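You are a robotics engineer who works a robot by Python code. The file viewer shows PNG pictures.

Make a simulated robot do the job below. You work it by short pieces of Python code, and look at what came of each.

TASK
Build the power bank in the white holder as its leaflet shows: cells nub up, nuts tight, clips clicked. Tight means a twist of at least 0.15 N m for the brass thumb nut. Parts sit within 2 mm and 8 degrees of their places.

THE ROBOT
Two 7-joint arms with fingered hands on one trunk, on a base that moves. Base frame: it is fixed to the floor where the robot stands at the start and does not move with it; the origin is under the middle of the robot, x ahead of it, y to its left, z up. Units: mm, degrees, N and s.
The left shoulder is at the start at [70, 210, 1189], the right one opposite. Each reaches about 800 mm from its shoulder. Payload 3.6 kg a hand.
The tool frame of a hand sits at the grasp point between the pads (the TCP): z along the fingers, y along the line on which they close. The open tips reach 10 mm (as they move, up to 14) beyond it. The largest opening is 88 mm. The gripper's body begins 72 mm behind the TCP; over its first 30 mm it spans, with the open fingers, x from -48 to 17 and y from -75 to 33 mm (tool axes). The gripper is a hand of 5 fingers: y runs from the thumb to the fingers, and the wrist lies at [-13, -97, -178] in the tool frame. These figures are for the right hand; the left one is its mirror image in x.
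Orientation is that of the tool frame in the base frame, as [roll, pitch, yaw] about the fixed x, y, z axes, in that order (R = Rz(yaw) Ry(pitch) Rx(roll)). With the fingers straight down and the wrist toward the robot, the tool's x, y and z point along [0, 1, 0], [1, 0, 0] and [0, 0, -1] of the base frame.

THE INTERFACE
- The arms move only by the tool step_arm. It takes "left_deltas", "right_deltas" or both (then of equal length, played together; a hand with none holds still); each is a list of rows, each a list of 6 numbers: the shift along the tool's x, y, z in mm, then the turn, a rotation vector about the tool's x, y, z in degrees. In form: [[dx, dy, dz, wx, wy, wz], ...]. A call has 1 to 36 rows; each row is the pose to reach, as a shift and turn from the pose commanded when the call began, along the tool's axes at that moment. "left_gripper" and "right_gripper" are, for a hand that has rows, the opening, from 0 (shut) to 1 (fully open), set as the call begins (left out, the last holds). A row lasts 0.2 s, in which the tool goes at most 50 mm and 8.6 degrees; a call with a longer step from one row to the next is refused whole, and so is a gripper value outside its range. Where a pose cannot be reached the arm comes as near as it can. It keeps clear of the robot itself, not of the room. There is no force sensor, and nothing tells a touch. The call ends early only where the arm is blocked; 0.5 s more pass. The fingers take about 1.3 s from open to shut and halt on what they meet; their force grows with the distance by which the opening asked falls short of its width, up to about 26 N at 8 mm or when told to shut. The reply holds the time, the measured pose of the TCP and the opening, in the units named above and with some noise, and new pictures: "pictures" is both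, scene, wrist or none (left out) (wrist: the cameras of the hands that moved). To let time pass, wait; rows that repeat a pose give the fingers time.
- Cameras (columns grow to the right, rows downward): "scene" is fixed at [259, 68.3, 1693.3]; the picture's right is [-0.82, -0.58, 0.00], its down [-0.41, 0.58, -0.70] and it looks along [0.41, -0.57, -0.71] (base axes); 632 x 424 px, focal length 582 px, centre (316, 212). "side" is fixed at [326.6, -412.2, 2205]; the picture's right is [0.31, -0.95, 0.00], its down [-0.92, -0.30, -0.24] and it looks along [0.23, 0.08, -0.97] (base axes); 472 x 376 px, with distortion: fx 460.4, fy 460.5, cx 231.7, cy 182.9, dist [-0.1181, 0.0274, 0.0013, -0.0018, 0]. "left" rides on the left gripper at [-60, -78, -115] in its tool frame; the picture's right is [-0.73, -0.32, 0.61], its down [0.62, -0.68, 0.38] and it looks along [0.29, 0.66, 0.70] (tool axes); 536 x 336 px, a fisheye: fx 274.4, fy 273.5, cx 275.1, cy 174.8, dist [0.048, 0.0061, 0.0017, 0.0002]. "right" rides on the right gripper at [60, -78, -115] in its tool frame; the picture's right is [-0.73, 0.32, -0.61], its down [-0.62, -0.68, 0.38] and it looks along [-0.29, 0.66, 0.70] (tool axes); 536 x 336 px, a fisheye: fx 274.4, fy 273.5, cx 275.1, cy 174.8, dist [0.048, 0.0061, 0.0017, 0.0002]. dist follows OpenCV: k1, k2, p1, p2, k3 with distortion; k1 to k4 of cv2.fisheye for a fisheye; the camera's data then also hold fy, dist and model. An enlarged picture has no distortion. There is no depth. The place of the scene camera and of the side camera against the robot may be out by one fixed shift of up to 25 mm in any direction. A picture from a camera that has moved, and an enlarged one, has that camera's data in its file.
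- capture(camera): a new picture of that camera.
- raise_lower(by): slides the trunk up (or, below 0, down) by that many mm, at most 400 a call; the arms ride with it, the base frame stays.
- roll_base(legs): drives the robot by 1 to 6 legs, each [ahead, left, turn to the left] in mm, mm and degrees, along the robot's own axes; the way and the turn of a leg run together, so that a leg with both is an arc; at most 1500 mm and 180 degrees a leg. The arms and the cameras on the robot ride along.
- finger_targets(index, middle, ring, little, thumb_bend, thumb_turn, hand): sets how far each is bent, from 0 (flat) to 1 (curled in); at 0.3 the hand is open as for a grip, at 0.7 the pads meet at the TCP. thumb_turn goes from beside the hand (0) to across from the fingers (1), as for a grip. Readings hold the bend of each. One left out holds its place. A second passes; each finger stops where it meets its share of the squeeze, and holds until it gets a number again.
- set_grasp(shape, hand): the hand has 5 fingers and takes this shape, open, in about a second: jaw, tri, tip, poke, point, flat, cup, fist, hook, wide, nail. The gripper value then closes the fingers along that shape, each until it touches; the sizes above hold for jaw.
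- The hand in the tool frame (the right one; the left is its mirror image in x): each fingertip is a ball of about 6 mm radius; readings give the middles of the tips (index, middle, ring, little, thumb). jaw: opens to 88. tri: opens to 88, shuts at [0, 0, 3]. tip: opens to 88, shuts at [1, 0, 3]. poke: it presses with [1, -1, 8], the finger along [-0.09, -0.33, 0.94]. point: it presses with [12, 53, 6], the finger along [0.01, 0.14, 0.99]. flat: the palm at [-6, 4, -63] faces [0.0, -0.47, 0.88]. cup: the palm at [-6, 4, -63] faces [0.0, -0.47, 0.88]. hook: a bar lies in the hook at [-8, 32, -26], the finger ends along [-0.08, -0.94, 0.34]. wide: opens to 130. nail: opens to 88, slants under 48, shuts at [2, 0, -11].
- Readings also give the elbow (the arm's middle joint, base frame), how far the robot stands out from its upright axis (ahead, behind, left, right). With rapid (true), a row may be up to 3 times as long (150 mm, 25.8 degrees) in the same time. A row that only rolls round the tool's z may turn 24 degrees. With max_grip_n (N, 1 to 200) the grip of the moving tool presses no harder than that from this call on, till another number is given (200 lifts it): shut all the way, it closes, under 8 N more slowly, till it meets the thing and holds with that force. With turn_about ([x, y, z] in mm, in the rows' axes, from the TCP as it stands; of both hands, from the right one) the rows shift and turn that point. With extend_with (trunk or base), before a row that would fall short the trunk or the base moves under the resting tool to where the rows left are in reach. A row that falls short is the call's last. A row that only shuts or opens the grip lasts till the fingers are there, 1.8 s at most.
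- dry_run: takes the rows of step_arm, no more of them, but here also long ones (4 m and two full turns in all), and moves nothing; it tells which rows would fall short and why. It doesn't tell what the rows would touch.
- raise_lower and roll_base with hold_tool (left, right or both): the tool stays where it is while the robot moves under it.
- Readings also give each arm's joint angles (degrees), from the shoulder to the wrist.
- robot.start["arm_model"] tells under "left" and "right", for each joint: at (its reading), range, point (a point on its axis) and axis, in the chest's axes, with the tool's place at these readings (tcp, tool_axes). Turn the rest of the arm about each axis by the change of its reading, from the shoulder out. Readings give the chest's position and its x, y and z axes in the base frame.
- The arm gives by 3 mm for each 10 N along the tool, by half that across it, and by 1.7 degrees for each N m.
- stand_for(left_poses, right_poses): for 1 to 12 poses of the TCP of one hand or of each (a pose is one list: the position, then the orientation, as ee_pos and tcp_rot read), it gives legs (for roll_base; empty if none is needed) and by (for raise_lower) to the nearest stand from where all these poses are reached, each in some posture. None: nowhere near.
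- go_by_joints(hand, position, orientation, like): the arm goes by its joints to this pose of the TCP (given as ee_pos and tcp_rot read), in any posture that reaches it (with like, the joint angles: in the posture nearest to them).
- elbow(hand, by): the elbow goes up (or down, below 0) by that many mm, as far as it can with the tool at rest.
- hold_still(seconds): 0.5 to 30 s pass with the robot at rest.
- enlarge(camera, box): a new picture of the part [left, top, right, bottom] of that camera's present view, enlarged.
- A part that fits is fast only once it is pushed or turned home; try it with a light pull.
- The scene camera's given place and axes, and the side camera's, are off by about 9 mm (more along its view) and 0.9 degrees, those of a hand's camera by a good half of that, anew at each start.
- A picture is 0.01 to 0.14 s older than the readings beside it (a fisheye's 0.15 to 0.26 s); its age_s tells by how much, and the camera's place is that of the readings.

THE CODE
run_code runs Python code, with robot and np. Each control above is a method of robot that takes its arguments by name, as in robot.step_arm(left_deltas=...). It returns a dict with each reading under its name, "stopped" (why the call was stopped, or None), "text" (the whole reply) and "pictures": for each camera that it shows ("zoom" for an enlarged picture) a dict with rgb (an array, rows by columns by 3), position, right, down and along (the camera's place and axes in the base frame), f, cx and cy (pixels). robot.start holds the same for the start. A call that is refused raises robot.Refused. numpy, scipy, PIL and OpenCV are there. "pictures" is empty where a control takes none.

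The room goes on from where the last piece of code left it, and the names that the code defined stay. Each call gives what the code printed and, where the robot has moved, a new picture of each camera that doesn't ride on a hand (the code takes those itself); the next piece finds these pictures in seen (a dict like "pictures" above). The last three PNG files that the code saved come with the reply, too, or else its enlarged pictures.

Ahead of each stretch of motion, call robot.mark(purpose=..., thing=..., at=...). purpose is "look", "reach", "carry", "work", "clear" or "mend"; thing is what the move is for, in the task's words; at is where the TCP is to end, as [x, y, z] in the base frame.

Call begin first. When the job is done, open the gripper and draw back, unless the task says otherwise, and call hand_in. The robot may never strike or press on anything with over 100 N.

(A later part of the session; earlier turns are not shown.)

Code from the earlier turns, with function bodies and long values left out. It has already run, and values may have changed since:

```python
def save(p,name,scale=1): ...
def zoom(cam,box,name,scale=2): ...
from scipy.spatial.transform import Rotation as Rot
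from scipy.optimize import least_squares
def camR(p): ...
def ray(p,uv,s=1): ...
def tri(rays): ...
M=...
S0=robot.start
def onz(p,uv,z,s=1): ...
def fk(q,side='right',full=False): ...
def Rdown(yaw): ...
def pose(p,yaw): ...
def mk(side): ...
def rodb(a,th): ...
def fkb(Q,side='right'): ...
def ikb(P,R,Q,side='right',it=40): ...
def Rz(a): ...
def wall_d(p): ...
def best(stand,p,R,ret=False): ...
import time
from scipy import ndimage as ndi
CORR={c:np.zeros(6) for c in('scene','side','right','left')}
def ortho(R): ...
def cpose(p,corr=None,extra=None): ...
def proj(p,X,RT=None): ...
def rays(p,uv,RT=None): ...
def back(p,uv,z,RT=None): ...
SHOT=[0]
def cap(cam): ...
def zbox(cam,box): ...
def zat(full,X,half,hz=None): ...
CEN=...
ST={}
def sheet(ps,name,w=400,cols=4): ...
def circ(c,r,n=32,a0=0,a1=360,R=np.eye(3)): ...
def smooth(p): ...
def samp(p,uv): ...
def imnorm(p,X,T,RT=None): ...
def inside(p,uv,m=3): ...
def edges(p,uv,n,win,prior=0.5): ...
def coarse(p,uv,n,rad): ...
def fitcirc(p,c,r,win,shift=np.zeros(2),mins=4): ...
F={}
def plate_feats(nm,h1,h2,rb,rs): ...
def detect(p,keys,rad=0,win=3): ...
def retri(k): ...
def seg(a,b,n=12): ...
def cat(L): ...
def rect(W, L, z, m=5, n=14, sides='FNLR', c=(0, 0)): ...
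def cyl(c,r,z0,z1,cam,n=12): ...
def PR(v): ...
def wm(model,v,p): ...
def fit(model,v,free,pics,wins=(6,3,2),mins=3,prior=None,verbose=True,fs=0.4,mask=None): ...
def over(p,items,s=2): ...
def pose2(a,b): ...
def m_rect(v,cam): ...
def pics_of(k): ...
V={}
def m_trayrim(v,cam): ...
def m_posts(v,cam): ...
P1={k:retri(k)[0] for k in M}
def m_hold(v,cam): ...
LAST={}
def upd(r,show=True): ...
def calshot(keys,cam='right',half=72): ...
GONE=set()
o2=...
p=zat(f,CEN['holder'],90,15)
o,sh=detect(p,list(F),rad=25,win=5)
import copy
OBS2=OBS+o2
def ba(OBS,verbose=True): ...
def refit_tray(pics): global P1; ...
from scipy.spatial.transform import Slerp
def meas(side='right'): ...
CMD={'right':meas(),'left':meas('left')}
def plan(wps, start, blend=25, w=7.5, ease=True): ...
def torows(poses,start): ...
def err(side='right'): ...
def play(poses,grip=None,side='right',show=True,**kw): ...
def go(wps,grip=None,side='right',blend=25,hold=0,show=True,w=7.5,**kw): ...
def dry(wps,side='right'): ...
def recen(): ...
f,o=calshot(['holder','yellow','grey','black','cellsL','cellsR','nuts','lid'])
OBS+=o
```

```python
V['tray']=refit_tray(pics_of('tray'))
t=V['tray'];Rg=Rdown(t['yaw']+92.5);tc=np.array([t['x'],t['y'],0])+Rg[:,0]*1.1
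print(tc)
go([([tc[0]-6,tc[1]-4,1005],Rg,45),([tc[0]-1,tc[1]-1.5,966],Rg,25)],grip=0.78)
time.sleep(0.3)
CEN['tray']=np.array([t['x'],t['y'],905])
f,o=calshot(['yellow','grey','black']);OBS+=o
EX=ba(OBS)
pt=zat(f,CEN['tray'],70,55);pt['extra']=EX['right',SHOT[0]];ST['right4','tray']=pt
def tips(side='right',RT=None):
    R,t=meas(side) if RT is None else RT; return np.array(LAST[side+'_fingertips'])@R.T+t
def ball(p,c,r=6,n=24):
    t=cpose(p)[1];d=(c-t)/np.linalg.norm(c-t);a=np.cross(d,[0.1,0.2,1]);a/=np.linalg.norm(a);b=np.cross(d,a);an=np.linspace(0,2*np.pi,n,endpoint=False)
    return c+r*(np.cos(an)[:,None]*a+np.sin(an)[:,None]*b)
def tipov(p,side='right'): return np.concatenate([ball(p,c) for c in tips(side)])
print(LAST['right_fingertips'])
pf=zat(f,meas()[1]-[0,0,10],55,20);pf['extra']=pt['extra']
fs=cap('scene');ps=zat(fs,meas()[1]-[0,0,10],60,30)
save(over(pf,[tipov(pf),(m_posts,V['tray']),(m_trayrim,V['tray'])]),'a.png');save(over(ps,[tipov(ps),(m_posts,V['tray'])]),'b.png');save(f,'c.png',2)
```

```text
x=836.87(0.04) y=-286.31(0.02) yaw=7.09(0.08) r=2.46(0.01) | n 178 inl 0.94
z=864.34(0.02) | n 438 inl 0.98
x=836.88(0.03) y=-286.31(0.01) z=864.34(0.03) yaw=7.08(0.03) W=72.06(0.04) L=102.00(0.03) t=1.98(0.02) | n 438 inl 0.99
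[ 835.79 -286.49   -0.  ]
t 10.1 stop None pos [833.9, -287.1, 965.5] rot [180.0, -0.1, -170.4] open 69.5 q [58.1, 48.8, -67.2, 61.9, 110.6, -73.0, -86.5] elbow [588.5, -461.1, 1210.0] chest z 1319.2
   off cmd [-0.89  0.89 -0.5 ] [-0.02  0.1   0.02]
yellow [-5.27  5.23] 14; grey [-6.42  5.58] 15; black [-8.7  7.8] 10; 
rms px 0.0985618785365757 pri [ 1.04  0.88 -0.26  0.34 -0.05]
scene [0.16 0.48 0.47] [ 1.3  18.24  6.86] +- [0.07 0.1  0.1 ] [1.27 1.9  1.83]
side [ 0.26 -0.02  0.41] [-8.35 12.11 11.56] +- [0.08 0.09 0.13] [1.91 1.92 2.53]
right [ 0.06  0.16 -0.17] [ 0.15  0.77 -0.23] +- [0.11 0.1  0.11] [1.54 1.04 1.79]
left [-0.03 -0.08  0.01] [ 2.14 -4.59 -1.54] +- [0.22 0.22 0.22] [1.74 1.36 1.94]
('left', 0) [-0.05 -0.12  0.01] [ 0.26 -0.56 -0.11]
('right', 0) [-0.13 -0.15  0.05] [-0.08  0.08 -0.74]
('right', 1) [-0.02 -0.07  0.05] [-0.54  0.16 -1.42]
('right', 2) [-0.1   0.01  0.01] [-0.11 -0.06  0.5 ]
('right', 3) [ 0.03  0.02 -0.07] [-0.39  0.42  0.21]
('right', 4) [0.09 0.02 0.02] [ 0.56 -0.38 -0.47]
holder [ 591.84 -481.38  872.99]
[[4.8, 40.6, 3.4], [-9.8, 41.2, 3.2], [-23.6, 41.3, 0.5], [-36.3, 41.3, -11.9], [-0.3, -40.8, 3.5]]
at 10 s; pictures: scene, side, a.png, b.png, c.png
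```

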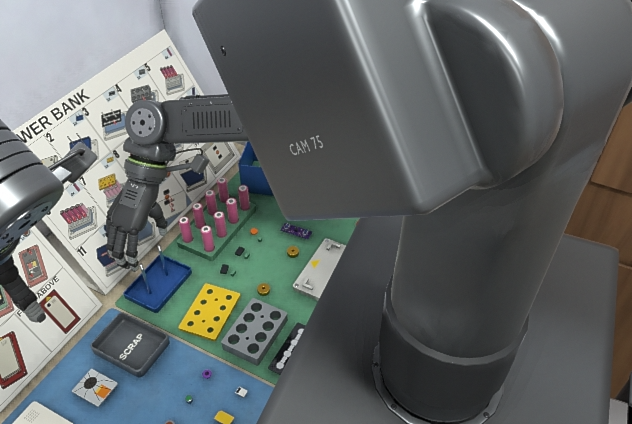

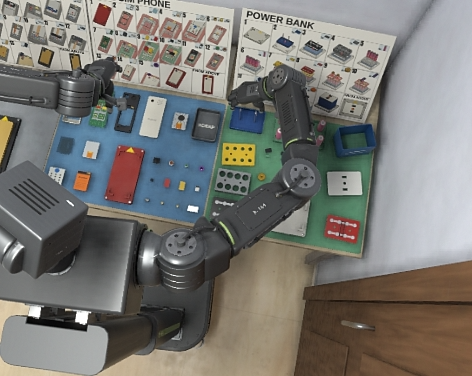

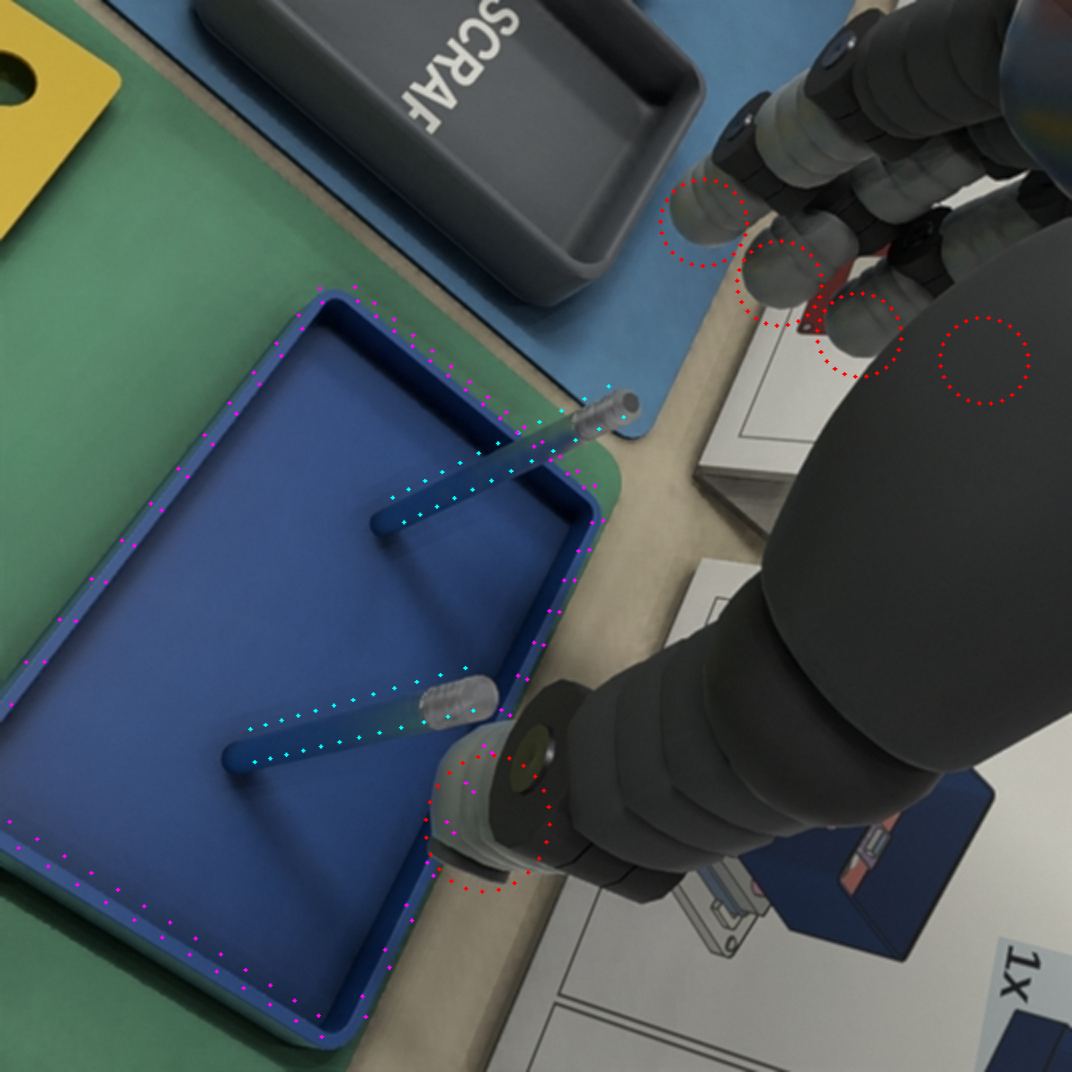

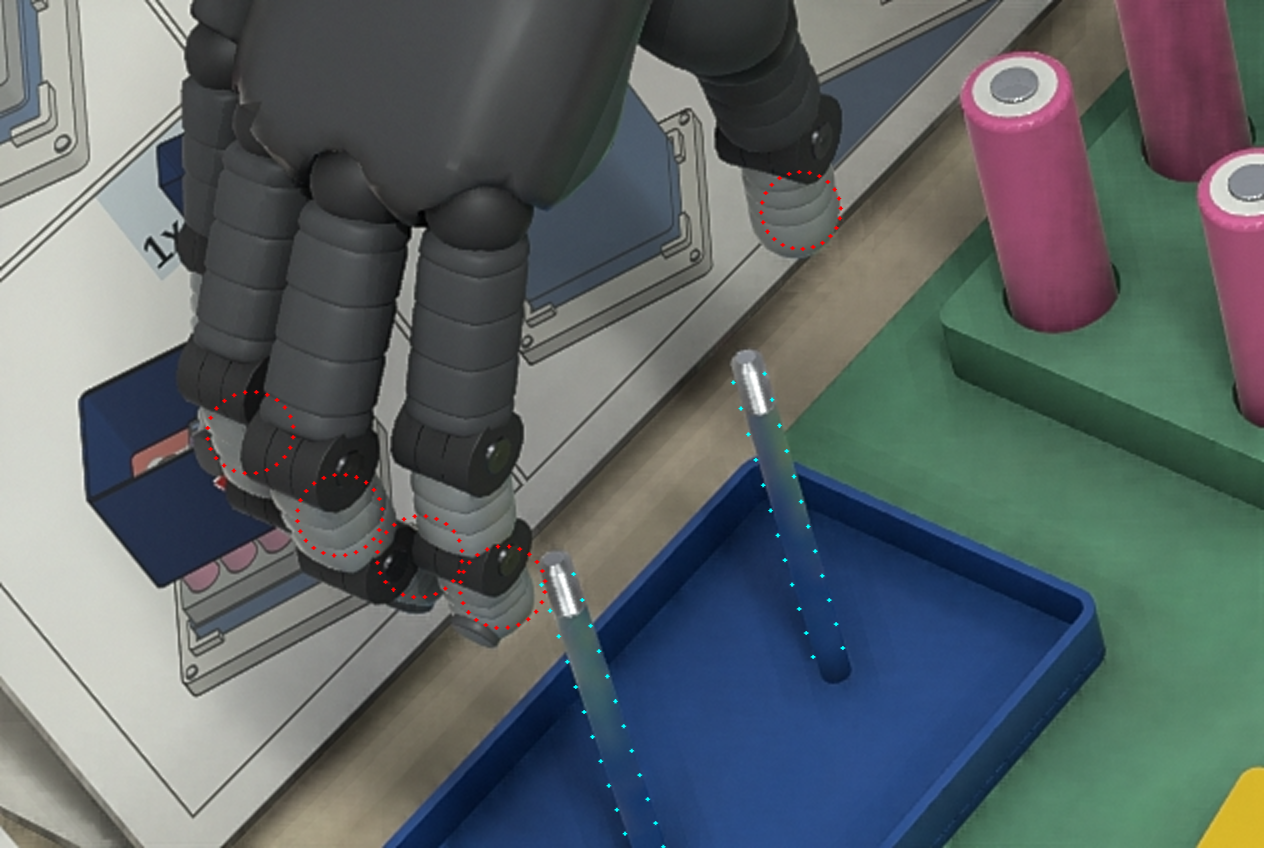

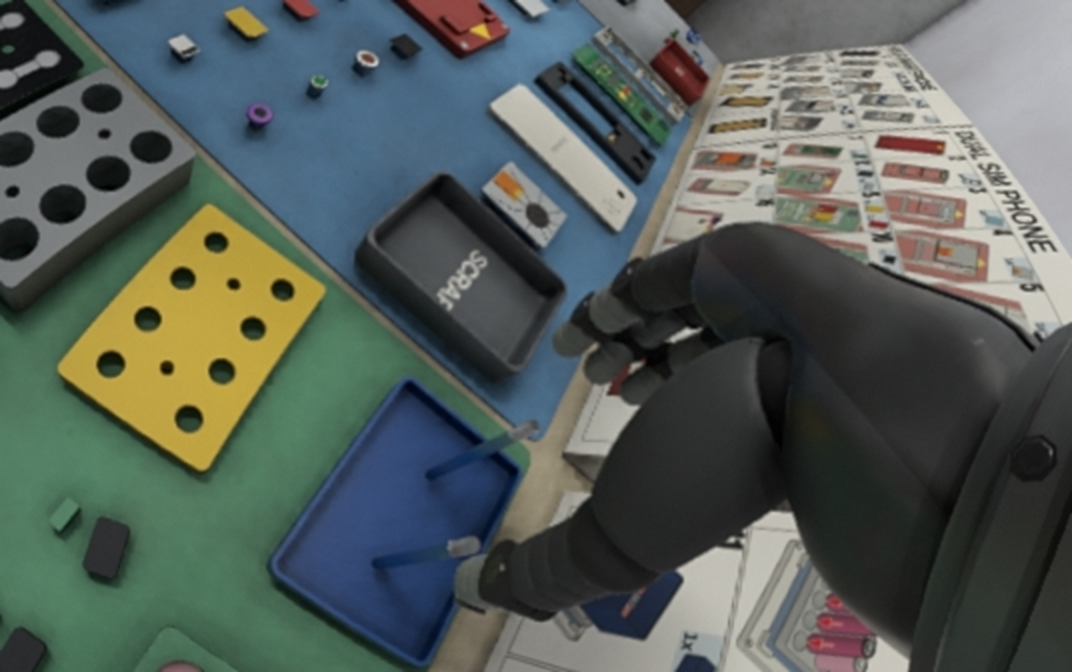

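```python
p1=zat(f,tips()[1],22,12);p2=zat(f,tips()[4],16,12)
for p in(p1,p2): p['extra']=np.zeros(6)
sheet([over(p1,[tipov(p1)]),over(p2,[tipov(p2)])],'a.png',900,2)
print(p1['f'],p2['f'])
Rm,tm=meas();print(Rm.T@(f['position']-tm),Rm.T@camR(f))
```

```text
1912.7 1592.7
[  59.75  -76.24 -114.  ] [[-0.73 -0.62 -0.29]
 [ 0.32 -0.68  0.66]
 [-0.61  0.38  0.7 ]]
at 10 s; pictures: a.png
```

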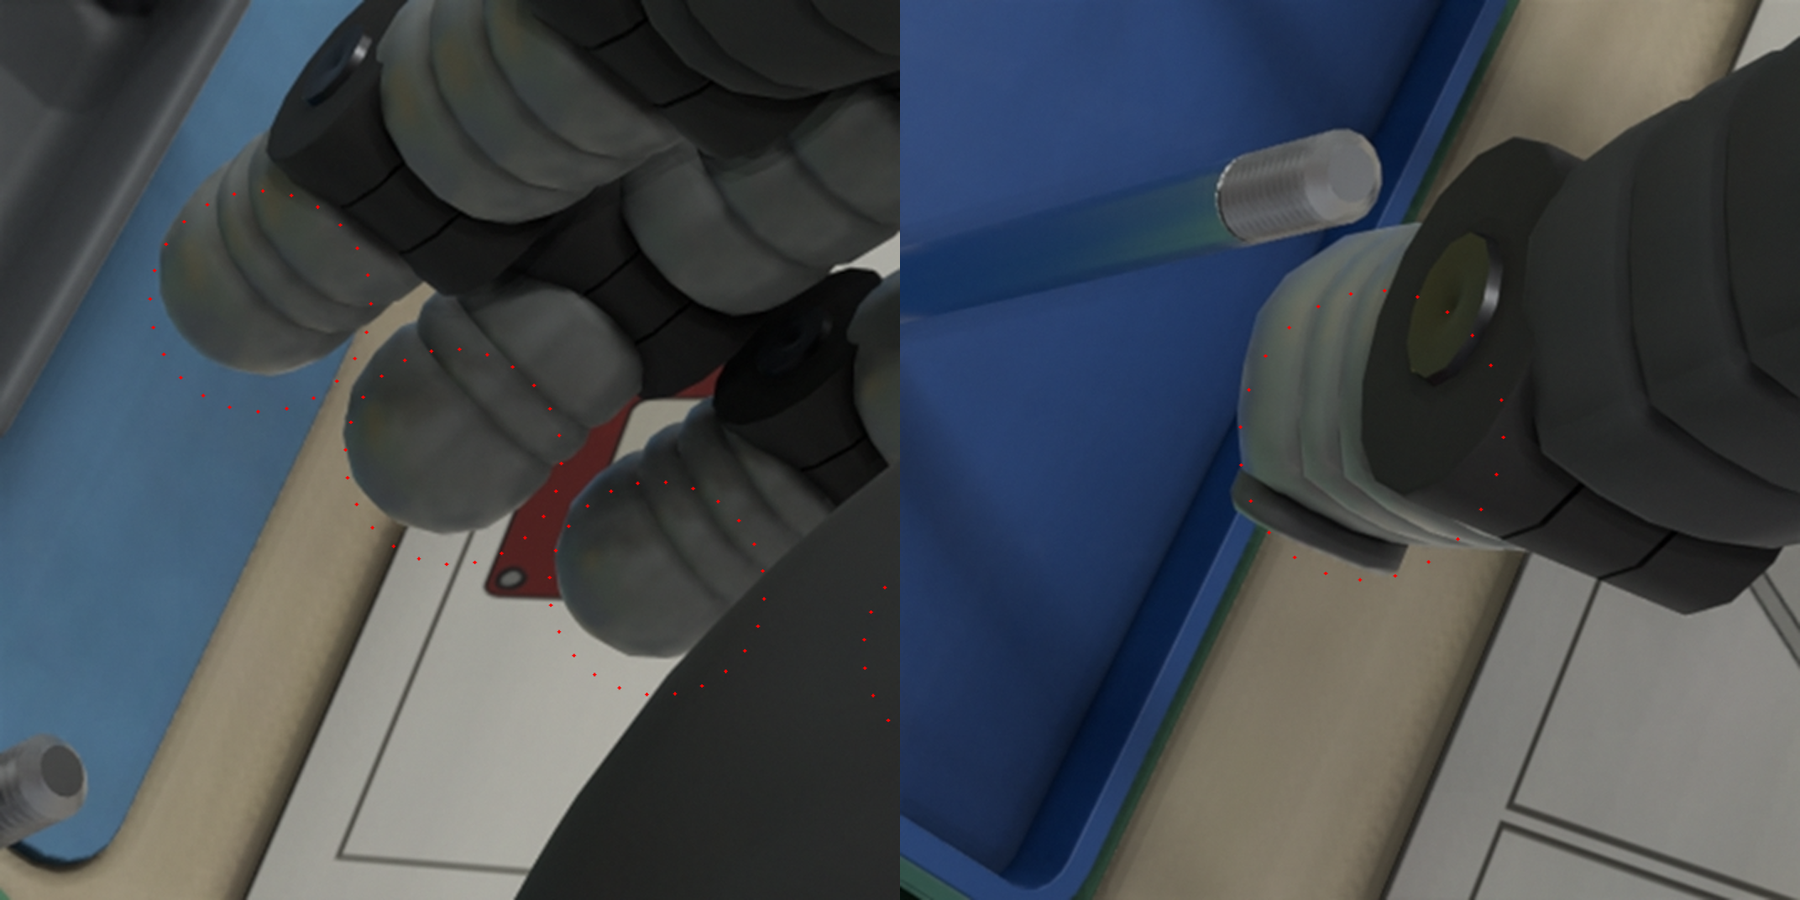

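```python
R0=Rot.from_euler('xyz',S0['right_tcp_rot'],degrees=True).as_matrix();p=S0['pictures']['right']
print(R0.T@(p['position']-np.array(S0['right_ee_pos'])));print(np.round(R0.T@camR(p),4).tolist())
CT={'right':(ortho(R0.T@camR(p)),np.array([60,-78,-115.]))}
R0=Rot.from_euler('xyz',S0['left_tcp_rot'],degrees=True).as_matrix();p=S0['pictures']['left']
print(R0.T@(p['position']-np.array(S0['left_ee_pos'])));print(np.round(R0.T@camR(p),4).tolist())
CT['left']=(ortho(R0.T@camR(p)),np.array([-60,-78,-115.]))
def tool_of(p,use_extra=True):
    # TCP pose implied by a hand picture (with its per-shot correction)
    Rc,tc_=CT[p['cam']];c=CORR[p['cam']];R,t=cpose(p,extra=(p.get('extra') if use_extra else np.zeros(6)))
    Rt=R@(Rc@Rot.from_rotvec(c[:3]).as_matrix()).T
    return Rt,t-Rt@(tc_+Rc@c[3:])
def eul(R): return Rot.from_matrix(R).as_euler('xyz',degrees=True)
for i in range(4):
    g=cap('right');R,t=tool_of(g);print(t,eul(R),g['age_s']);time.sleep(0.3)
print(tool_of(f)[1],meas()[1])
print('left',tool_of(cap('left'))[1],LAST['left_ee_pos'],LAST['robot x, y, heading'],LAST['chest position'],LAST['chest axes'])
```

```text
[  60.1   -79.   -114.92]
[[-0.7245, -0.6249, -0.2906], [0.3211, -0.6793, 0.66], [-0.6098, 0.3849, 0.6927]]
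[ -59.76  -78.2  -114.4 ]
[[-0.7245, 0.6244, 0.292], [-0.3226, -0.6815, 0.6568], [0.6092, 0.3817, 0.6953]]
[ 833.62 -286.04  963.86] [-179.72   -0.33 -170.49] 0.192
[ 833.62 -286.04  963.86] [-179.72   -0.33 -170.49] 0.192
[ 833.62 -286.04  963.86] [-179.72   -0.33 -170.49] 0.192
[ 833.62 -286.04  963.86] [-179.72   -0.33 -170.49] 0.192
[ 833.62 -286.04  963.86] [ 833.9 -287.1  965.5]
left [ 665.76  -18.51 1257.07] [667.3, -18.6, 1257.6] [239.8, -106.1, 11.8] [244.2, -103.7, 1319.2] [[0.978, 0.2084, -0.0029], [-0.2084, 0.978, 0.0011], [0.0031, -0.0005, 1.0]]
at 10 s; pictures: none, as the robot has not moved
```

```python
Rr=np.array([[-0.7245,-0.6247,-0.2913],[0.3218,-0.6804,0.6584],[-0.6095,0.3833,0.694]])
CT['right']=(ortho(Rr),np.array([60,-78,-115.]));Mx=np.diag([-1,1,1.]);CT['left']=(ortho(Mx@Rr@Mx),np.array([-60,-78,-115.]))
def camtool(cam='right',c=None):
    c=CORR[cam] if c is None else c;Rc,tc_=CT[cam];return Rc@Rot.from_rotvec(c[:3]).as_matrix(),tc_+Rc@c[3:]
FT=[]
for i,c0 in enumerate([(265,270),(450,428),(661,553)]):
    c0=np.array(c0)/1.679;r0=62
    for it in range(3):
        a=np.radians(np.linspace(80,205,30));n=np.c_[np.cos(a),np.sin(a)];e,stg=edges(p1,c0+r0*n,n,5)
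        s=least_squares(lambda x:np.linalg.norm(e-x[:2],axis=1)-x[2],[*c0,r0],loss='cauchy');c0=s.x[:2];r0=s.x[2]
    tp=np.array(LAST['right_fingertips'][i]);d=np.linalg.norm(tp-CT['right'][1])
    print(c0,r0*d/p1['f'],proj(p1,tp,camtool()));FT.append((p1,tp,c0))
TCPS={}   # shot -> (R,t) reading
def ba(OBS,verbose=True):
    cnt={}
    for o in OBS: cnt.setdefault(o[1],set()).add((o[0]['cam'],o[0]['shot'] if o[0]['cam'] in('right','left') else 0))
    keys=sorted(k for k in cnt if len(cnt[k])>1); cams=['scene','side','right','left']
    pics={id(o[0]):o[0] for o in OBS}; shots=sorted({(p['cam'],p['shot']) for p in pics.values() if p['cam'] in('right','left')})
    ki={k:i for i,k in enumerate(keys)};grp={}
    for o in OBS:
        if o[1] in ki: grp.setdefault(id(o[0]),[]).append(o)
    G=[(pics[i],np.array([ki[o[1]] for o in g]),np.array([o[2] for o in g])) for i,g in grp.items()];ns=len(shots)
    rep={(p['cam'],p['shot']):p for p in pics.values()}
    x0=np.r_[np.concatenate([CORR[c] for c in cams]),np.concatenate([rep[s].get('extra',np.zeros(6)) for s in shots]),np.concatenate([F[k][0] for k in keys])]
    sig={'scene':np.r_[[0.012]*3,15,15,20],'side':np.r_[[0.012]*3,15,15,20],'right':np.r_[[0.005]*3,3,3,4],'left':np.r_[[0.005]*3,3,3,4]}
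    ss=np.array([np.r_[[0.0025]*3,[0.55]*3]*(1.5 if s[1]<2 else 1) for s in shots]);nr=[0]
    def res(x):
        C=x[:24].reshape(4,6);E=x[24:24+6*ns].reshape(-1,6);X=x[24+6*ns:].reshape(-1,3);out=[];cache={}
        for p,ix,uv in G:
            key=(p['cam'],p['shot'] if p['cam'] in('right','left') else 0)
            if key not in cache: cache[key]=cpose(p,C[cams.index(p['cam'])],E[shots.index(key)] if p['cam'] in('right','left') else np.zeros(6))
            out.append(((proj(p,X[ix],cache[key])-uv)/0.3).ravel())
        r=np.concatenate(out); r=np.sign(r)*np.sqrt(4*np.log1p(r**2/4));nr[0]=len(r)
        pri=[(np.linalg.norm(X[ki['gF1']]-X[ki['gF4']])-69)/0.05,(np.linalg.norm(X[ki['cN1']]-X[ki['cN4']])-120)/0.2,(X[ki['hNL']][2]-X[ki['hFL']][2])/0.05,(X[ki['hNL']][2]-X[ki['hNR']][2])/0.05]
        Rc,tc_=camtool('right',C[2]);ft=np.concatenate([(proj(p,tp,(Rc,tc_))[0]-uv)*170/p['f']/0.4 for p,tp,uv in FT]);tr=[]
        for s_,(Rt,tt) in TCPS.items():
            if ('right',s_) in cache:
                R,t=cache['right',s_];R=R@Rc.T;tr.append(np.r_[Rot.from_matrix(R@Rt.T).as_rotvec()/0.0025,(t-R@tc_-tt)/0.55])
        return np.r_[r,pri,ft,np.concatenate(tr),np.concatenate([C[j]/sig[c] for j,c in enumerate(cams)]),(E/ss).ravel()]
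    s=least_squares(res,x0,x_scale='jac',max_nfev=25);x=s.x
    for j,c in enumerate(cams): CORR[c]=x[6*j:6*j+6]
    E=x[24:24+6*ns].reshape(-1,6);EXd=dict(zip(shots,E))
    for p in list(pics.values())+list(ST.values()):
        if (p['cam'],p['shot']) in EXd: p['extra']=EXd[p['cam'],p['shot']]
    for k,X in zip(keys,x[24+6*ns:].reshape(-1,3)): F[k][0]=X
    sd=np.sqrt(np.diag(np.linalg.pinv(s.jac.T@s.jac)))
    if verbose:
        print('rms px',np.sqrt(np.mean(s.fun[:nr[0]]**2))*0.3,'pri',s.fun[nr[0]:-24-6*ns])
        for j,c in enumerate(cams): print(c,np.degrees(CORR[c][:3]),CORR[c][3:],'+-',np.degrees(sd[6*j:6*j+3]),sd[6*j+3:6*j+6])
        for sname,e in zip(shots,E): print(sname,np.degrees(e[:3]),e[3:])
        print('holder',(F['hFL'][0]+F['hNR'][0])/2)
    return EXd
def RT_(pos,rot): return Rot.from_euler('xyz',rot,degrees=True).as_matrix(),np.array(pos,float)
TCPS.update({2:RT_([673.6,-471.1,1342.4],[180,-0.1,102]),3:RT_([731.7,-367.8,1098.8],[-179.9,0.2,134.9]),4:meas()})
EX=ba(OBS)
pf['extra']=EX['right',4];pt['extra']=pf['extra']
V['tray']=refit_tray(pics_of('tray')+[pt,pf]);recen()
print('tool',tool_of(pf)[1],eul(tool_of(pf)[0]))
def tipov(p,side='right'): return np.concatenate([ball(p,c) for c in tips(side,tool_of(p) if p['cam']==side else None)])
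save(over(pf,[tipov(pf),(m_posts,V['tray']),(m_trayrim,V['tray'])]),'a.png')
```

```text
[155.24 160.65] 5.614715455503068 [[146.83 174.66]]
[264.84 256.67] 5.737158813265523 [[260.01 266.62]]
[388.08 333.02] 5.64100259266925 [[379.42 344.49]]
rms px 0.0978507408752811 pri [ 1.05  0.63  0.09 -0.04 -0.35  0.45  0.55 -0.33 -0.19  0.1   0.08  0.29  0.13 -1.02  0.93 -1.55  0.03  0.97 -0.46 -0.75 -1.45 -0.48 -0.62  0.99 -0.06 -0.43
  1.99  0.25]
scene [0.24 0.46 0.51] [ 1.46 19.09  8.63] +- [0.07 0.09 0.08] [1.1  1.04 0.76]
side [0.32 0.03 0.41] [-8.42 12.99 13.13] +- [0.08 0.09 0.11] [1.92 1.71 0.96]
right [-0.    0.08 -0.14] [-0.2   1.68  0.52] +- [0.09 0.08 0.1 ] [0.35 0.37 0.82]
left [-0.01 -0.14 -0.02] [ 3.38 -5.23 -0.43] +- [0.18 0.18 0.18] [1.12 0.94 0.99]
('left', 0) [-0.   -0.08 -0.01] [ 0.26 -0.4  -0.02]
('right', 0) [-0.03  0.01  0.03] [ 0.08 -0.33  0.02]
('right', 1) [0.08 0.08 0.02] [-0.49 -0.17 -0.73]
('right', 2) [-0.02  0.13 -0.02] [ 0.45 -0.35  0.97]
('right', 3) [ 0.07  0.18 -0.15] [-0.01  0.41  0.2 ]
('right', 4) [ 0.07  0.12 -0.07] [ 0.67 -0.19 -1.3 ]
holder [ 592.86 -482.28  872.32]
x=838.55(0.02) y=-288.28(0.01) yaw=7.08(0.05) r=2.44(0.01) | n 273 inl 0.91
z=862.36(0.02) | n 634 inl 0.95
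x=838.50(0.02) y=-288.28(0.01) z=862.38(0.02) yaw=7.06(0.02) W=72.12(0.03) L=102.08(0.03) t=1.98(0.02) | n 634 inl 0.97
tool [ 833.66 -286.01  965.64] [-179.94   -0.25 -170.41]
at 10 s; pictures: a.png
```

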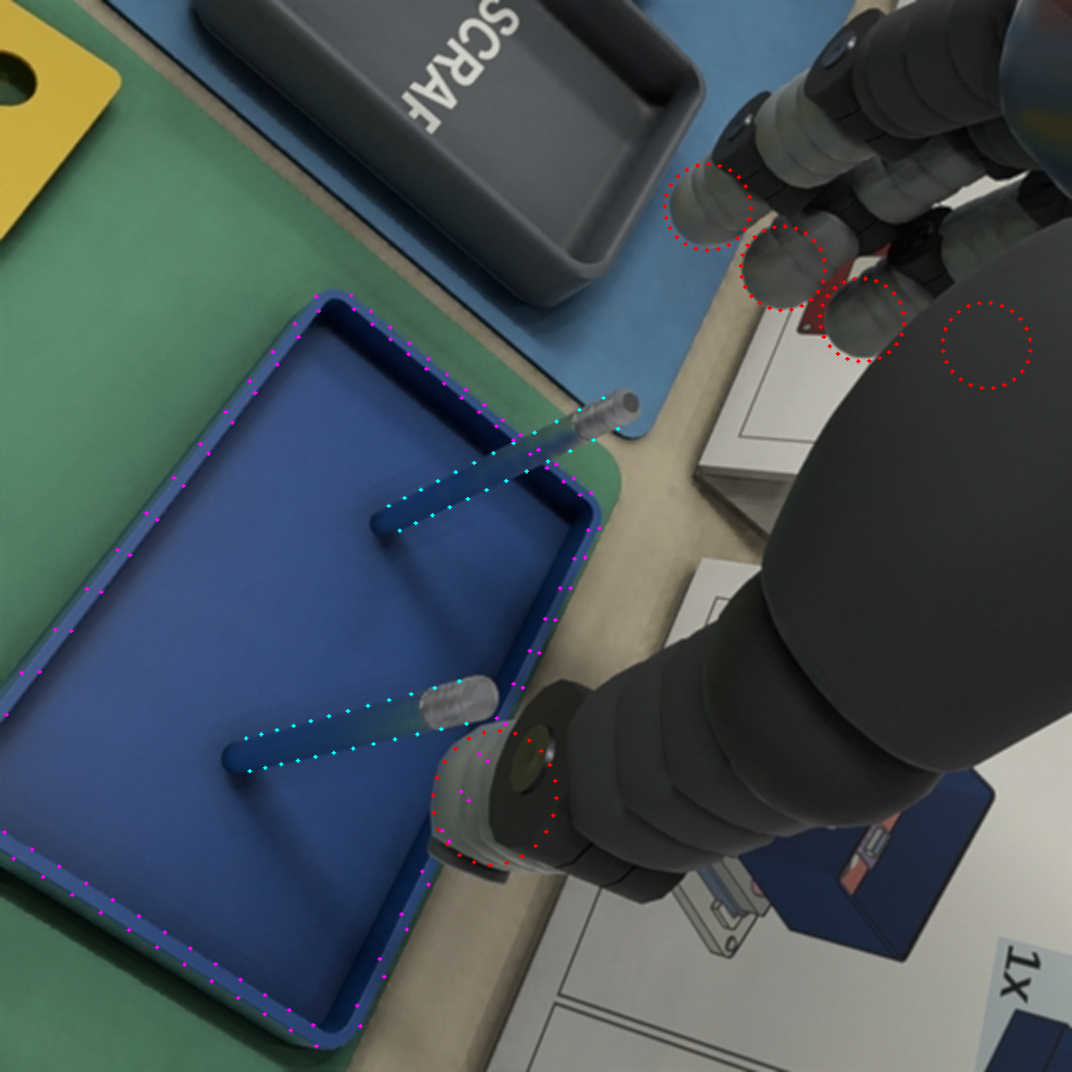

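```python
def sync(p): CMD[p['cam']]=tool_of(p)
sync(pf)
t=V['tray'];Rg=Rdown(t['yaw']+92.5);tc=np.array([t['x'],t['y'],932])+Rg[:,0]*1.3-Rg[:,1]*2.0
robot.mark(purpose='reach',thing='blue base tray',at=tc.tolist())
go([(tc+[0,0,18],Rg,20),(tc,Rg,15)],blend=8)
go([(tc,Rg,15)],grip=0.45,max_grip_n=18)
print(LAST['right_fingertips'],LAST['right_bend'])
def locate(p_full,pics,keys=None,win=4,rad=3,verbose=True):
    # per-shot camera correction from map features, readings as prior
    keys=[k for k in F if k not in GONE] if keys is None else keys;O=[]
    for p in pics:
        p['extra']=np.zeros(6)
        o,sh=detect(p,keys,rad=rad*p['f']/180,win=win);O+=o
    cam=p_full['cam'];Rt,tt=meas(cam);Rc,tc_=camtool(cam)
    def res(e):
        R,t=cpose(p_full,extra=e);r=[(proj(o[0],F[o[1]][0],(R,t))[0]-o[2])*np.linalg.norm(F[o[1]][0]-t)/o[0]['f']/0.08 for o in O]
        r=np.concatenate(r) if r else np.zeros(0);r=np.sign(r)*np.sqrt(4*np.log1p(r**2/4));Rw=R@Rc.T
        return np.r_[r,e/np.r_[[0.0025]*3,[0.55]*3],Rot.from_matrix(Rw@Rt.T).as_rotvec()/0.0025,(t-Rw@tc_-tt)/0.55]
    s=least_squares(res,np.zeros(6),x_scale='jac')
    for p in list(pics)+[p_full]: p['extra']=s.x
    R,t=tool_of(p_full)
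    if verbose: print('located with',len(O),'rms',np.round(np.sqrt(np.mean(s.fun[:-12]**2))*0.08 if O else 0,3),'tool',t,eul(R),'vs reading',t-tt)
    return O
f=cap('right');pa=zat(f,CEN['yellow'],65,5);pb=zat(f,[t['x'],t['y'],895],62,45)
locate(f,[pa],[k for k in F if k[0]=='y']);pb['extra']=f['extra']
def m_tray(v,cam): return cat([m_trayrim(v,cam),m_posts(v,cam)])
v=fit(m_tray,V['tray'],'x y z yaw rx ry',[pb],wins=(5,3,2))
save(over(pb,[tipov(pb),(m_tray,v)]),'a.png');fs=cap('scene');save(zat(fs,tc-[0,0,10],60,30),'b.png',2)
```

```text
t 11.3 stop None pos [838.4, -292.4, 932.3] rot [180.0, -0.1, -170.5] open 69.5 q [55.8, 45.3, -66.6, 54.2, 110.4, -72.6, -92.2] elbow [589.7, -447.7, 1199.5] chest z 1319.2
   off cmd [ 0.85 -1.93  0.3 ] [-0.02  0.1  -0.06]
t 12.7 stop None pos [838.5, -292.1, 932.4] rot [180.0, -0.1, -170.5] open 36.7 q [55.8, 45.3, -66.6, 54.3, 110.4, -72.5, -92.2] elbow [593.6, -449.3, 1196.0] chest z 1319.2
   off cmd [ 0.95 -1.63  0.4 ] [-0.02  0.1  -0.06]
[[4.9, 26.4, 2.9], [-9.4, 24.3, 3.0], [-23.1, 26.1, 0.3], [-36.0, 28.2, -9.9], [0.2, -25.3, 3.2]] [0.52, 0.52, 0.52, 0.52, 0.55, 1.0]
located with 10 rms 0.011 tool [ 837.27 -291.97  932.42] [-179.85   -0.11 -170.47] vs reading [-1.23  0.13  0.02]
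x=837.03(0.12) y=-288.95(0.20) z=866.42(0.30) yaw=6.04(0.10) rx=-1.77(0.18) ry=1.30(0.20) | n 54 inl 0.41
at 13 s; pictures: scene, side, a.png, b.png
```

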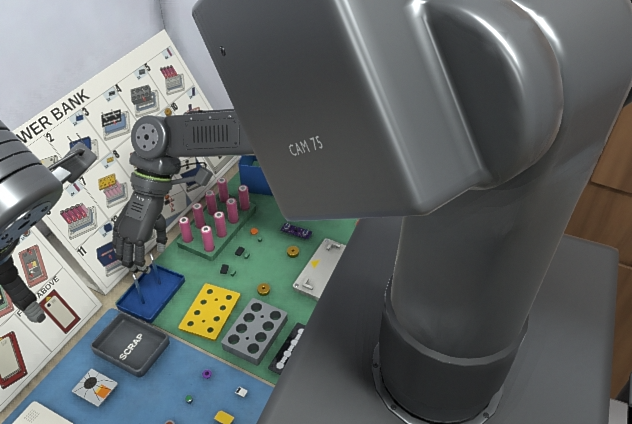

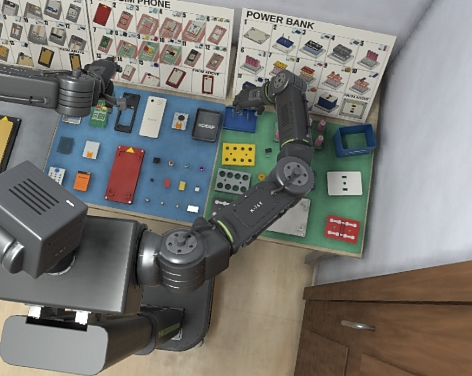

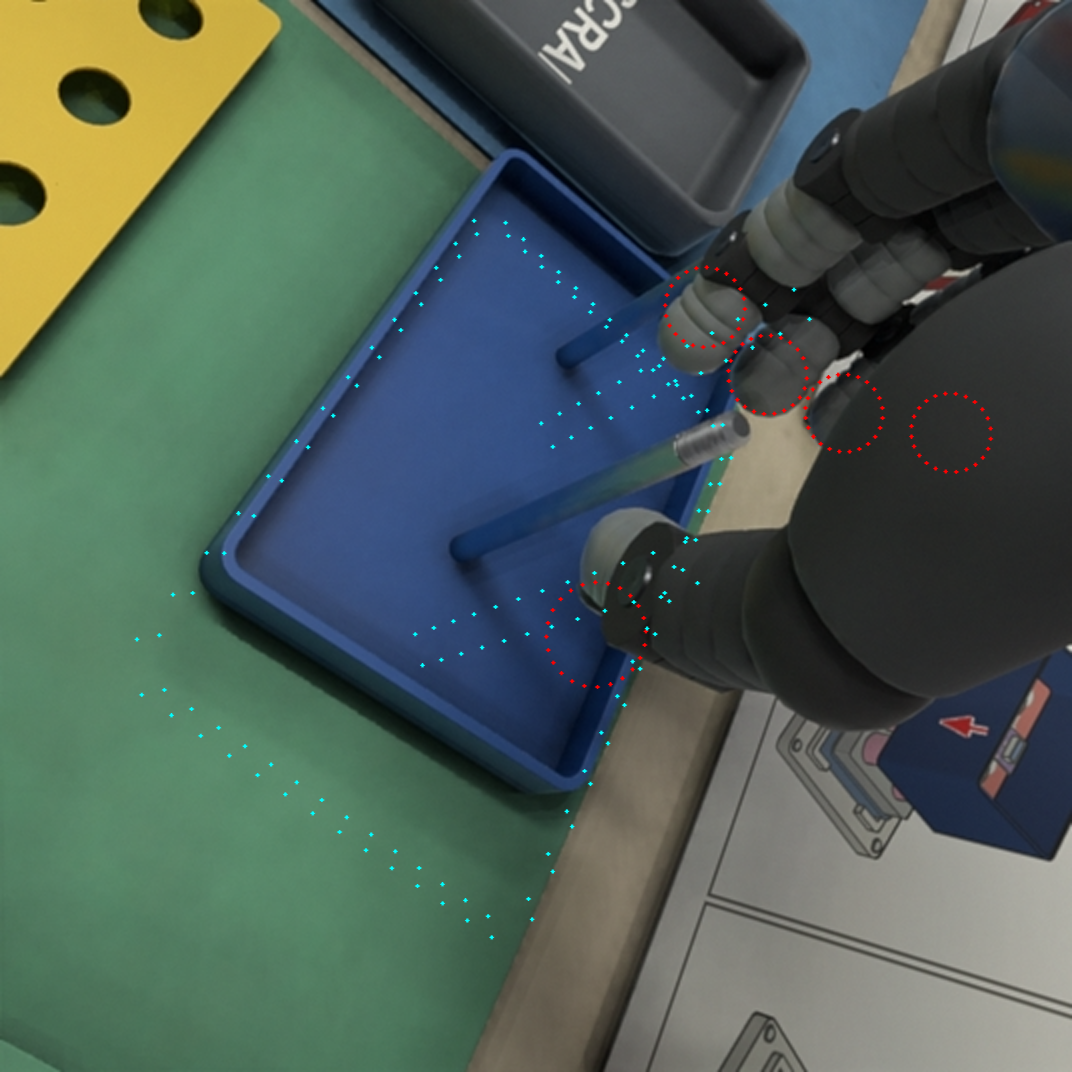

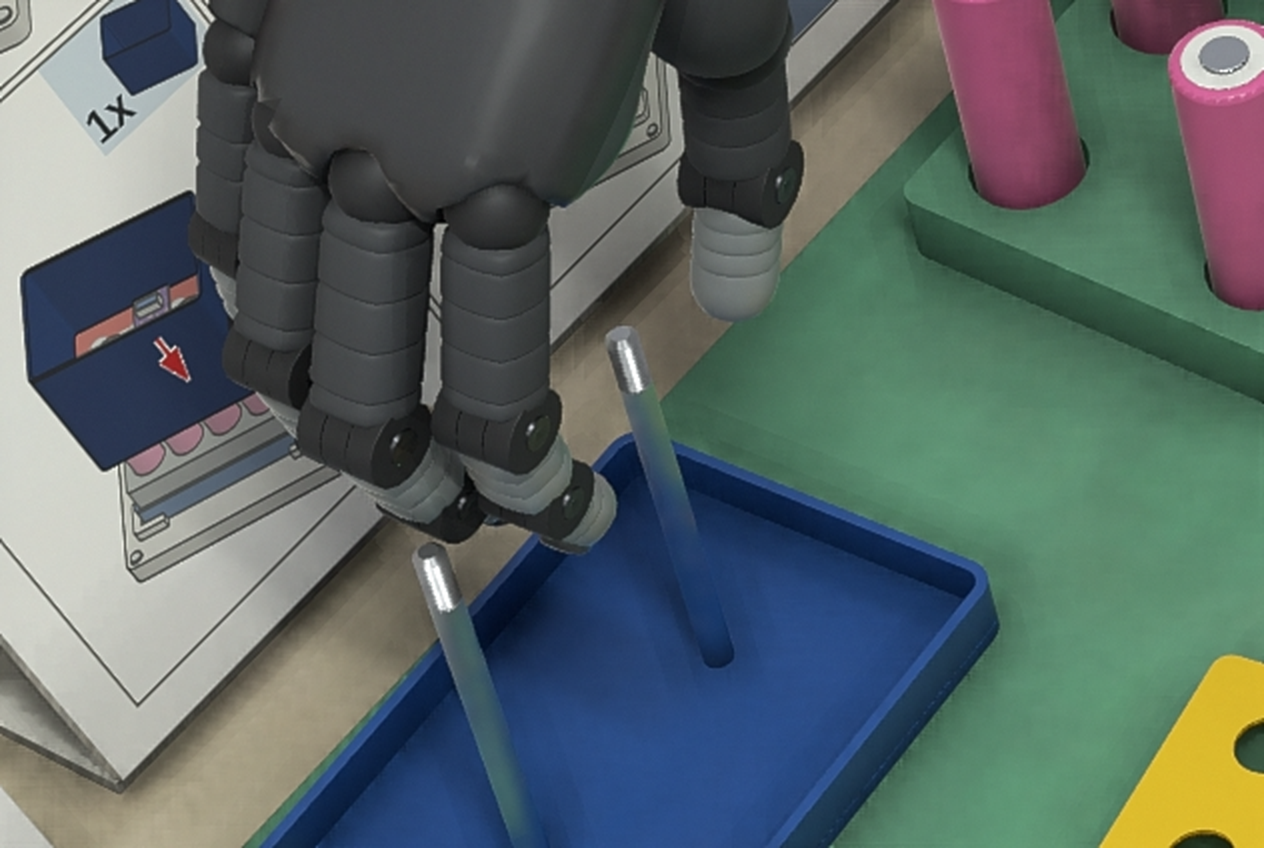

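```python
fs=cap('scene');fd=cap('side');f=cap('right')
c=np.array([836,-262,895.]);ps=zat(fs,c,80,45);pd=zat(fd,c,80,45);pb=zat(f,c,62,45);pa=zat(f,CEN['yellow'],65,5)
locate(f,[pa],[k for k in F if k[0]=='y']);pb['extra']=f['extra']
def gridfit(model,v,pics,ranges,mins=3):
    # coarse search on edge strength
    import itertools
    bestv=None
    for vals in itertools.product(*ranges.values()):
        w=dict(v);[w.__setitem__(k,v.get(k,0)+d) for k,d in zip(ranges,vals)];sc=0
        for p in pics:
            if '_g' not in p:
                im=ndi.gaussian_filter(p['rgb'].astype(np.float32),(2,2,0));p['_g']=np.gradient(im,axis=(0,1))
            X,T=wm(model,w,p);uv,n=imnorm(p,X,T);ok=inside(p,uv);q=np.rint(uv[ok]).astype(int);gy,gx=p['_g']
            sc+=np.sqrt(np.linalg.norm(gx[q[:,1],q[:,0]]*n[ok,:1]+gy[q[:,1],q[:,0]]*n[ok,1:],axis=1)).sum()
        if bestv is None or sc>bestv[0]: bestv=(sc,w)
    return bestv[1]
v=gridfit(m_tray,V['tray'],[ps,pd],dict(x=np.arange(-8,8,1.),y=np.arange(15,35,1.),yaw=np.arange(-8,9,2.)))
v=fit(m_tray,v,'x y z yaw rx ry',[ps,pd,pb],wins=(4,3,2));V['tray2']=v
sheet([over(ps,[(m_tray,v)]),over(pd,[(m_tray,v)])],'a.png',900,2);save(over(pb,[(m_tray,v)]),'b.png')
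a=S0['pictures']['scene']['rgb'][300:385,85:200];b=fs['rgb'][300:385,85:200];save(np.hstack([a,b]),'c.png',5)
```

```text
located with 10 rms 0.011 tool [ 837.27 -291.97  932.42] [-179.85   -0.11 -170.47] vs reading [-1.23  0.13  0.02]
x=833.51(0.02) y=-266.89(0.02) z=862.42(0.03) yaw=9.47(0.03) rx=0.01(0.03) ry=-0.05(0.04) | n 443 inl 0.91
at 13 s; pictures: a.png, b.png, c.png
```

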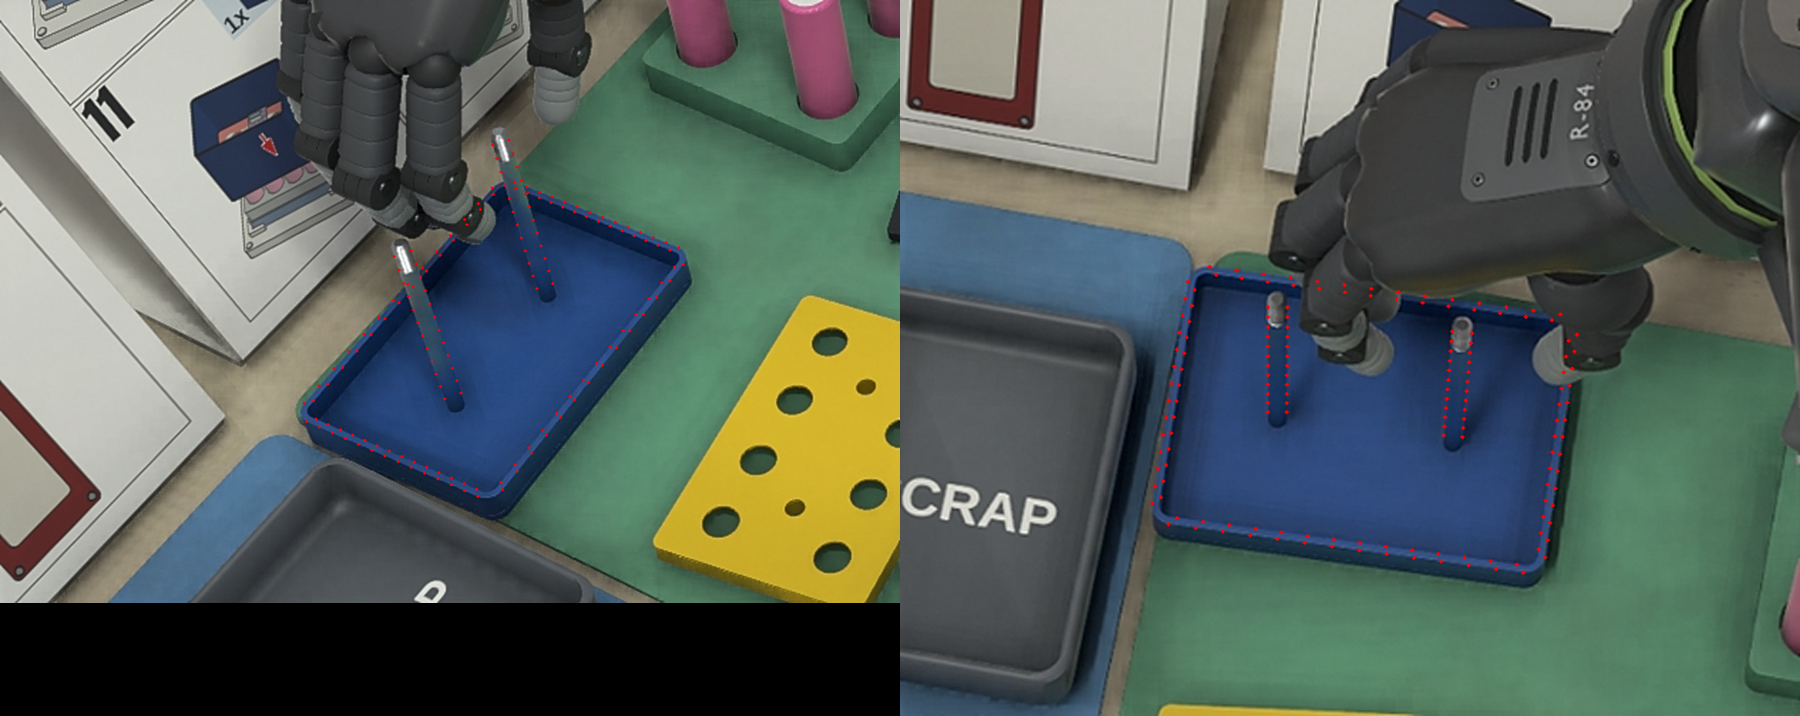

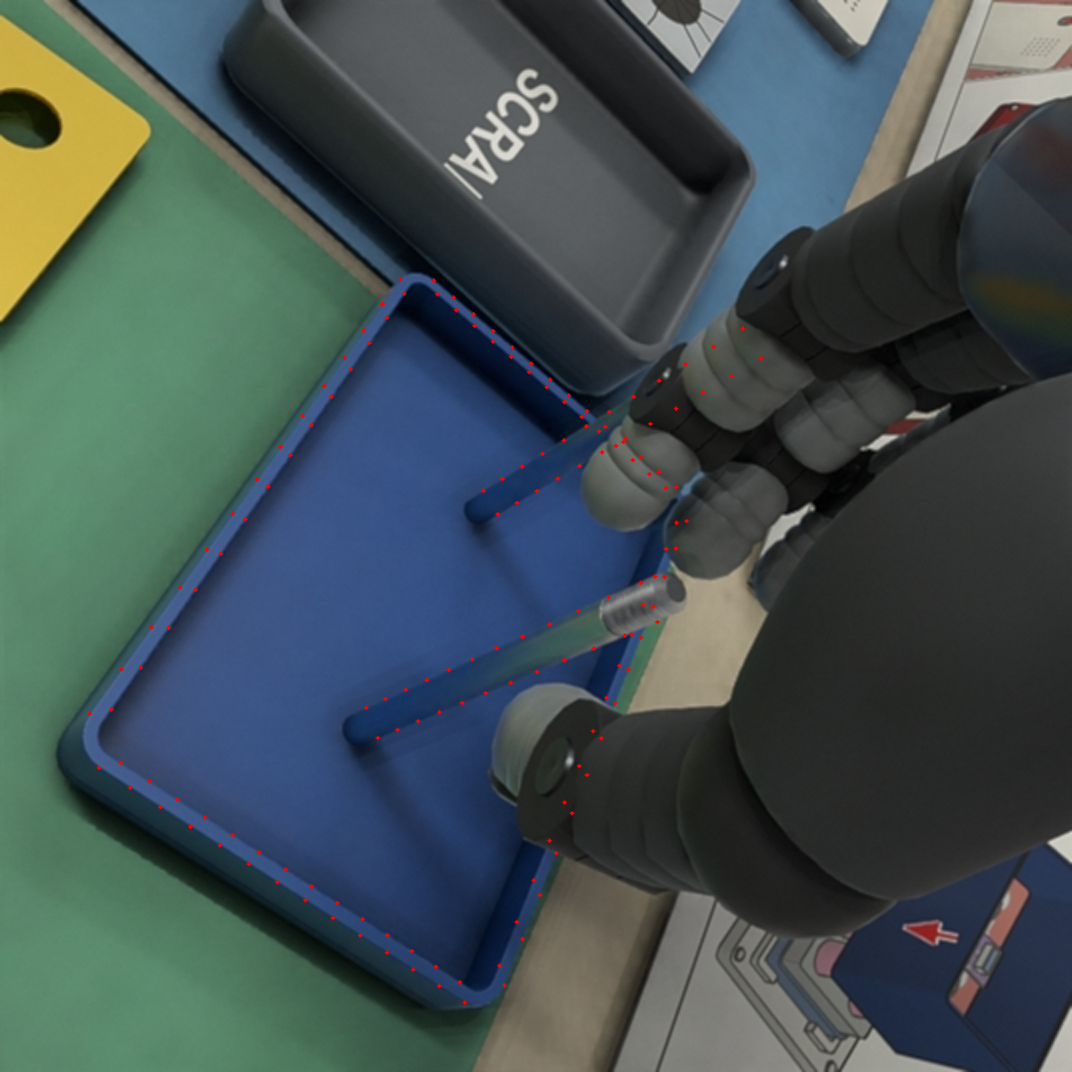

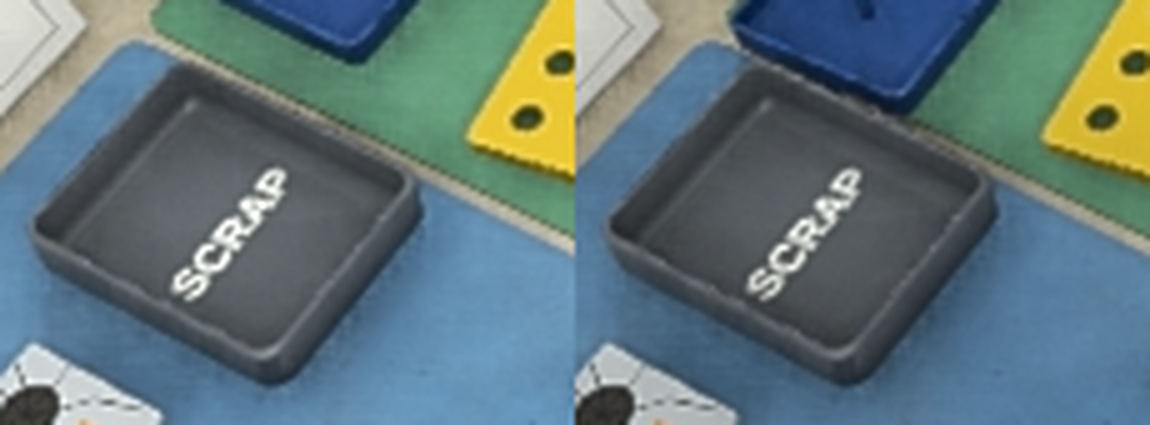

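```python
sync(f);t=V['tray2'];Rg=Rdown(t['yaw']+90-4.3);tc=np.array([t['x'],t['y'],933])-Rg[:,0]*2.55+Rg[:,1]*0.0
robot.mark(purpose='mend',thing='blue base tray',at=tc.tolist())
p0=CMD['right'][1]
go([(p0+[0,0,29],None,20)])
go([(tc+[0,0,28],Rg,12),(tc,Rg,12)],grip=0.76,blend=5)
def shot(regs,keys,cam='right',verbose=True):
    time.sleep(0.3);f=cap(cam);ps=[zat(f,*r) for r in regs];ps=[p for p in ps if p is not None]
    O=locate(f,ps,keys,verbose=verbose);return f,ps,O
f,(pa,pb),O=shot([(CEN['yellow'],65,5),([t['x'],t['y'],900],62,45)],[k for k in F if k[0]=='y'])
v=fit(m_tray,t,'x y z yaw',[pb],wins=(4,3,2))
def intool(X,f): R,t=tool_of(f);return (np.atleast_2d(X)-t)@R
def posts_of(v,h=70): R,t=PR(v);return np.array([[0,23,h],[0,-23,h]])@R.T+t
print(intool(posts_of(v),f),LAST['right_fingertips'])
save(over(pb,[tipov(pb),(m_tray,v)]),'a.png');fd=cap('side');save(zat(fd,tc,55,20),'b.png',2)
```

```text
t 13.6 stop None pos [837.9, -290.7, 961.5] rot [-179.9, -0.1, -170.5] open 38.0 q [57.5, 47.8, -65.8, 59.1, 109.8, -74.2, -88.2] elbow [588.1, -458.6, 1207.3] chest z 1319.2
   off cmd [0.63 1.27 0.08] [ 0.05  0.   -0.03]
t 15.3 stop None pos [837.5, -266.7, 931.7] rot [179.7, 0.1, -174.7] open 67.8 q [55.5, 45.8, -67.9, 59.8, 109.9, -66.9, -84.6] elbow [586.3, -448.5, 1194.5] chest z 1318.8
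   off cmd [ 1.45 -0.04 -1.3 ] [ 0.31 -0.07  0.13]
located with 11 rms 0.035 tool [ 836.14 -266.51  933.84] [ 179.73   -0.22 -174.61] vs reading [-1.36  0.19  2.14]
x=833.50(0.03) y=-266.87(0.04) z=861.74(0.11) yaw=9.44(0.04) | n 151 inl 0.86
[[  4.35  22.81   2.22]
 [  1.1  -23.07   1.99]] [[5.1, 39.0, 2.5], [-8.3, 38.8, 2.5], [-22.4, 40.0, 0.3], [-36.2, 40.0, -11.5], [0.2, -40.0, 3.0]]
at 15 s; pictures: scene, side, a.png, b.png
```

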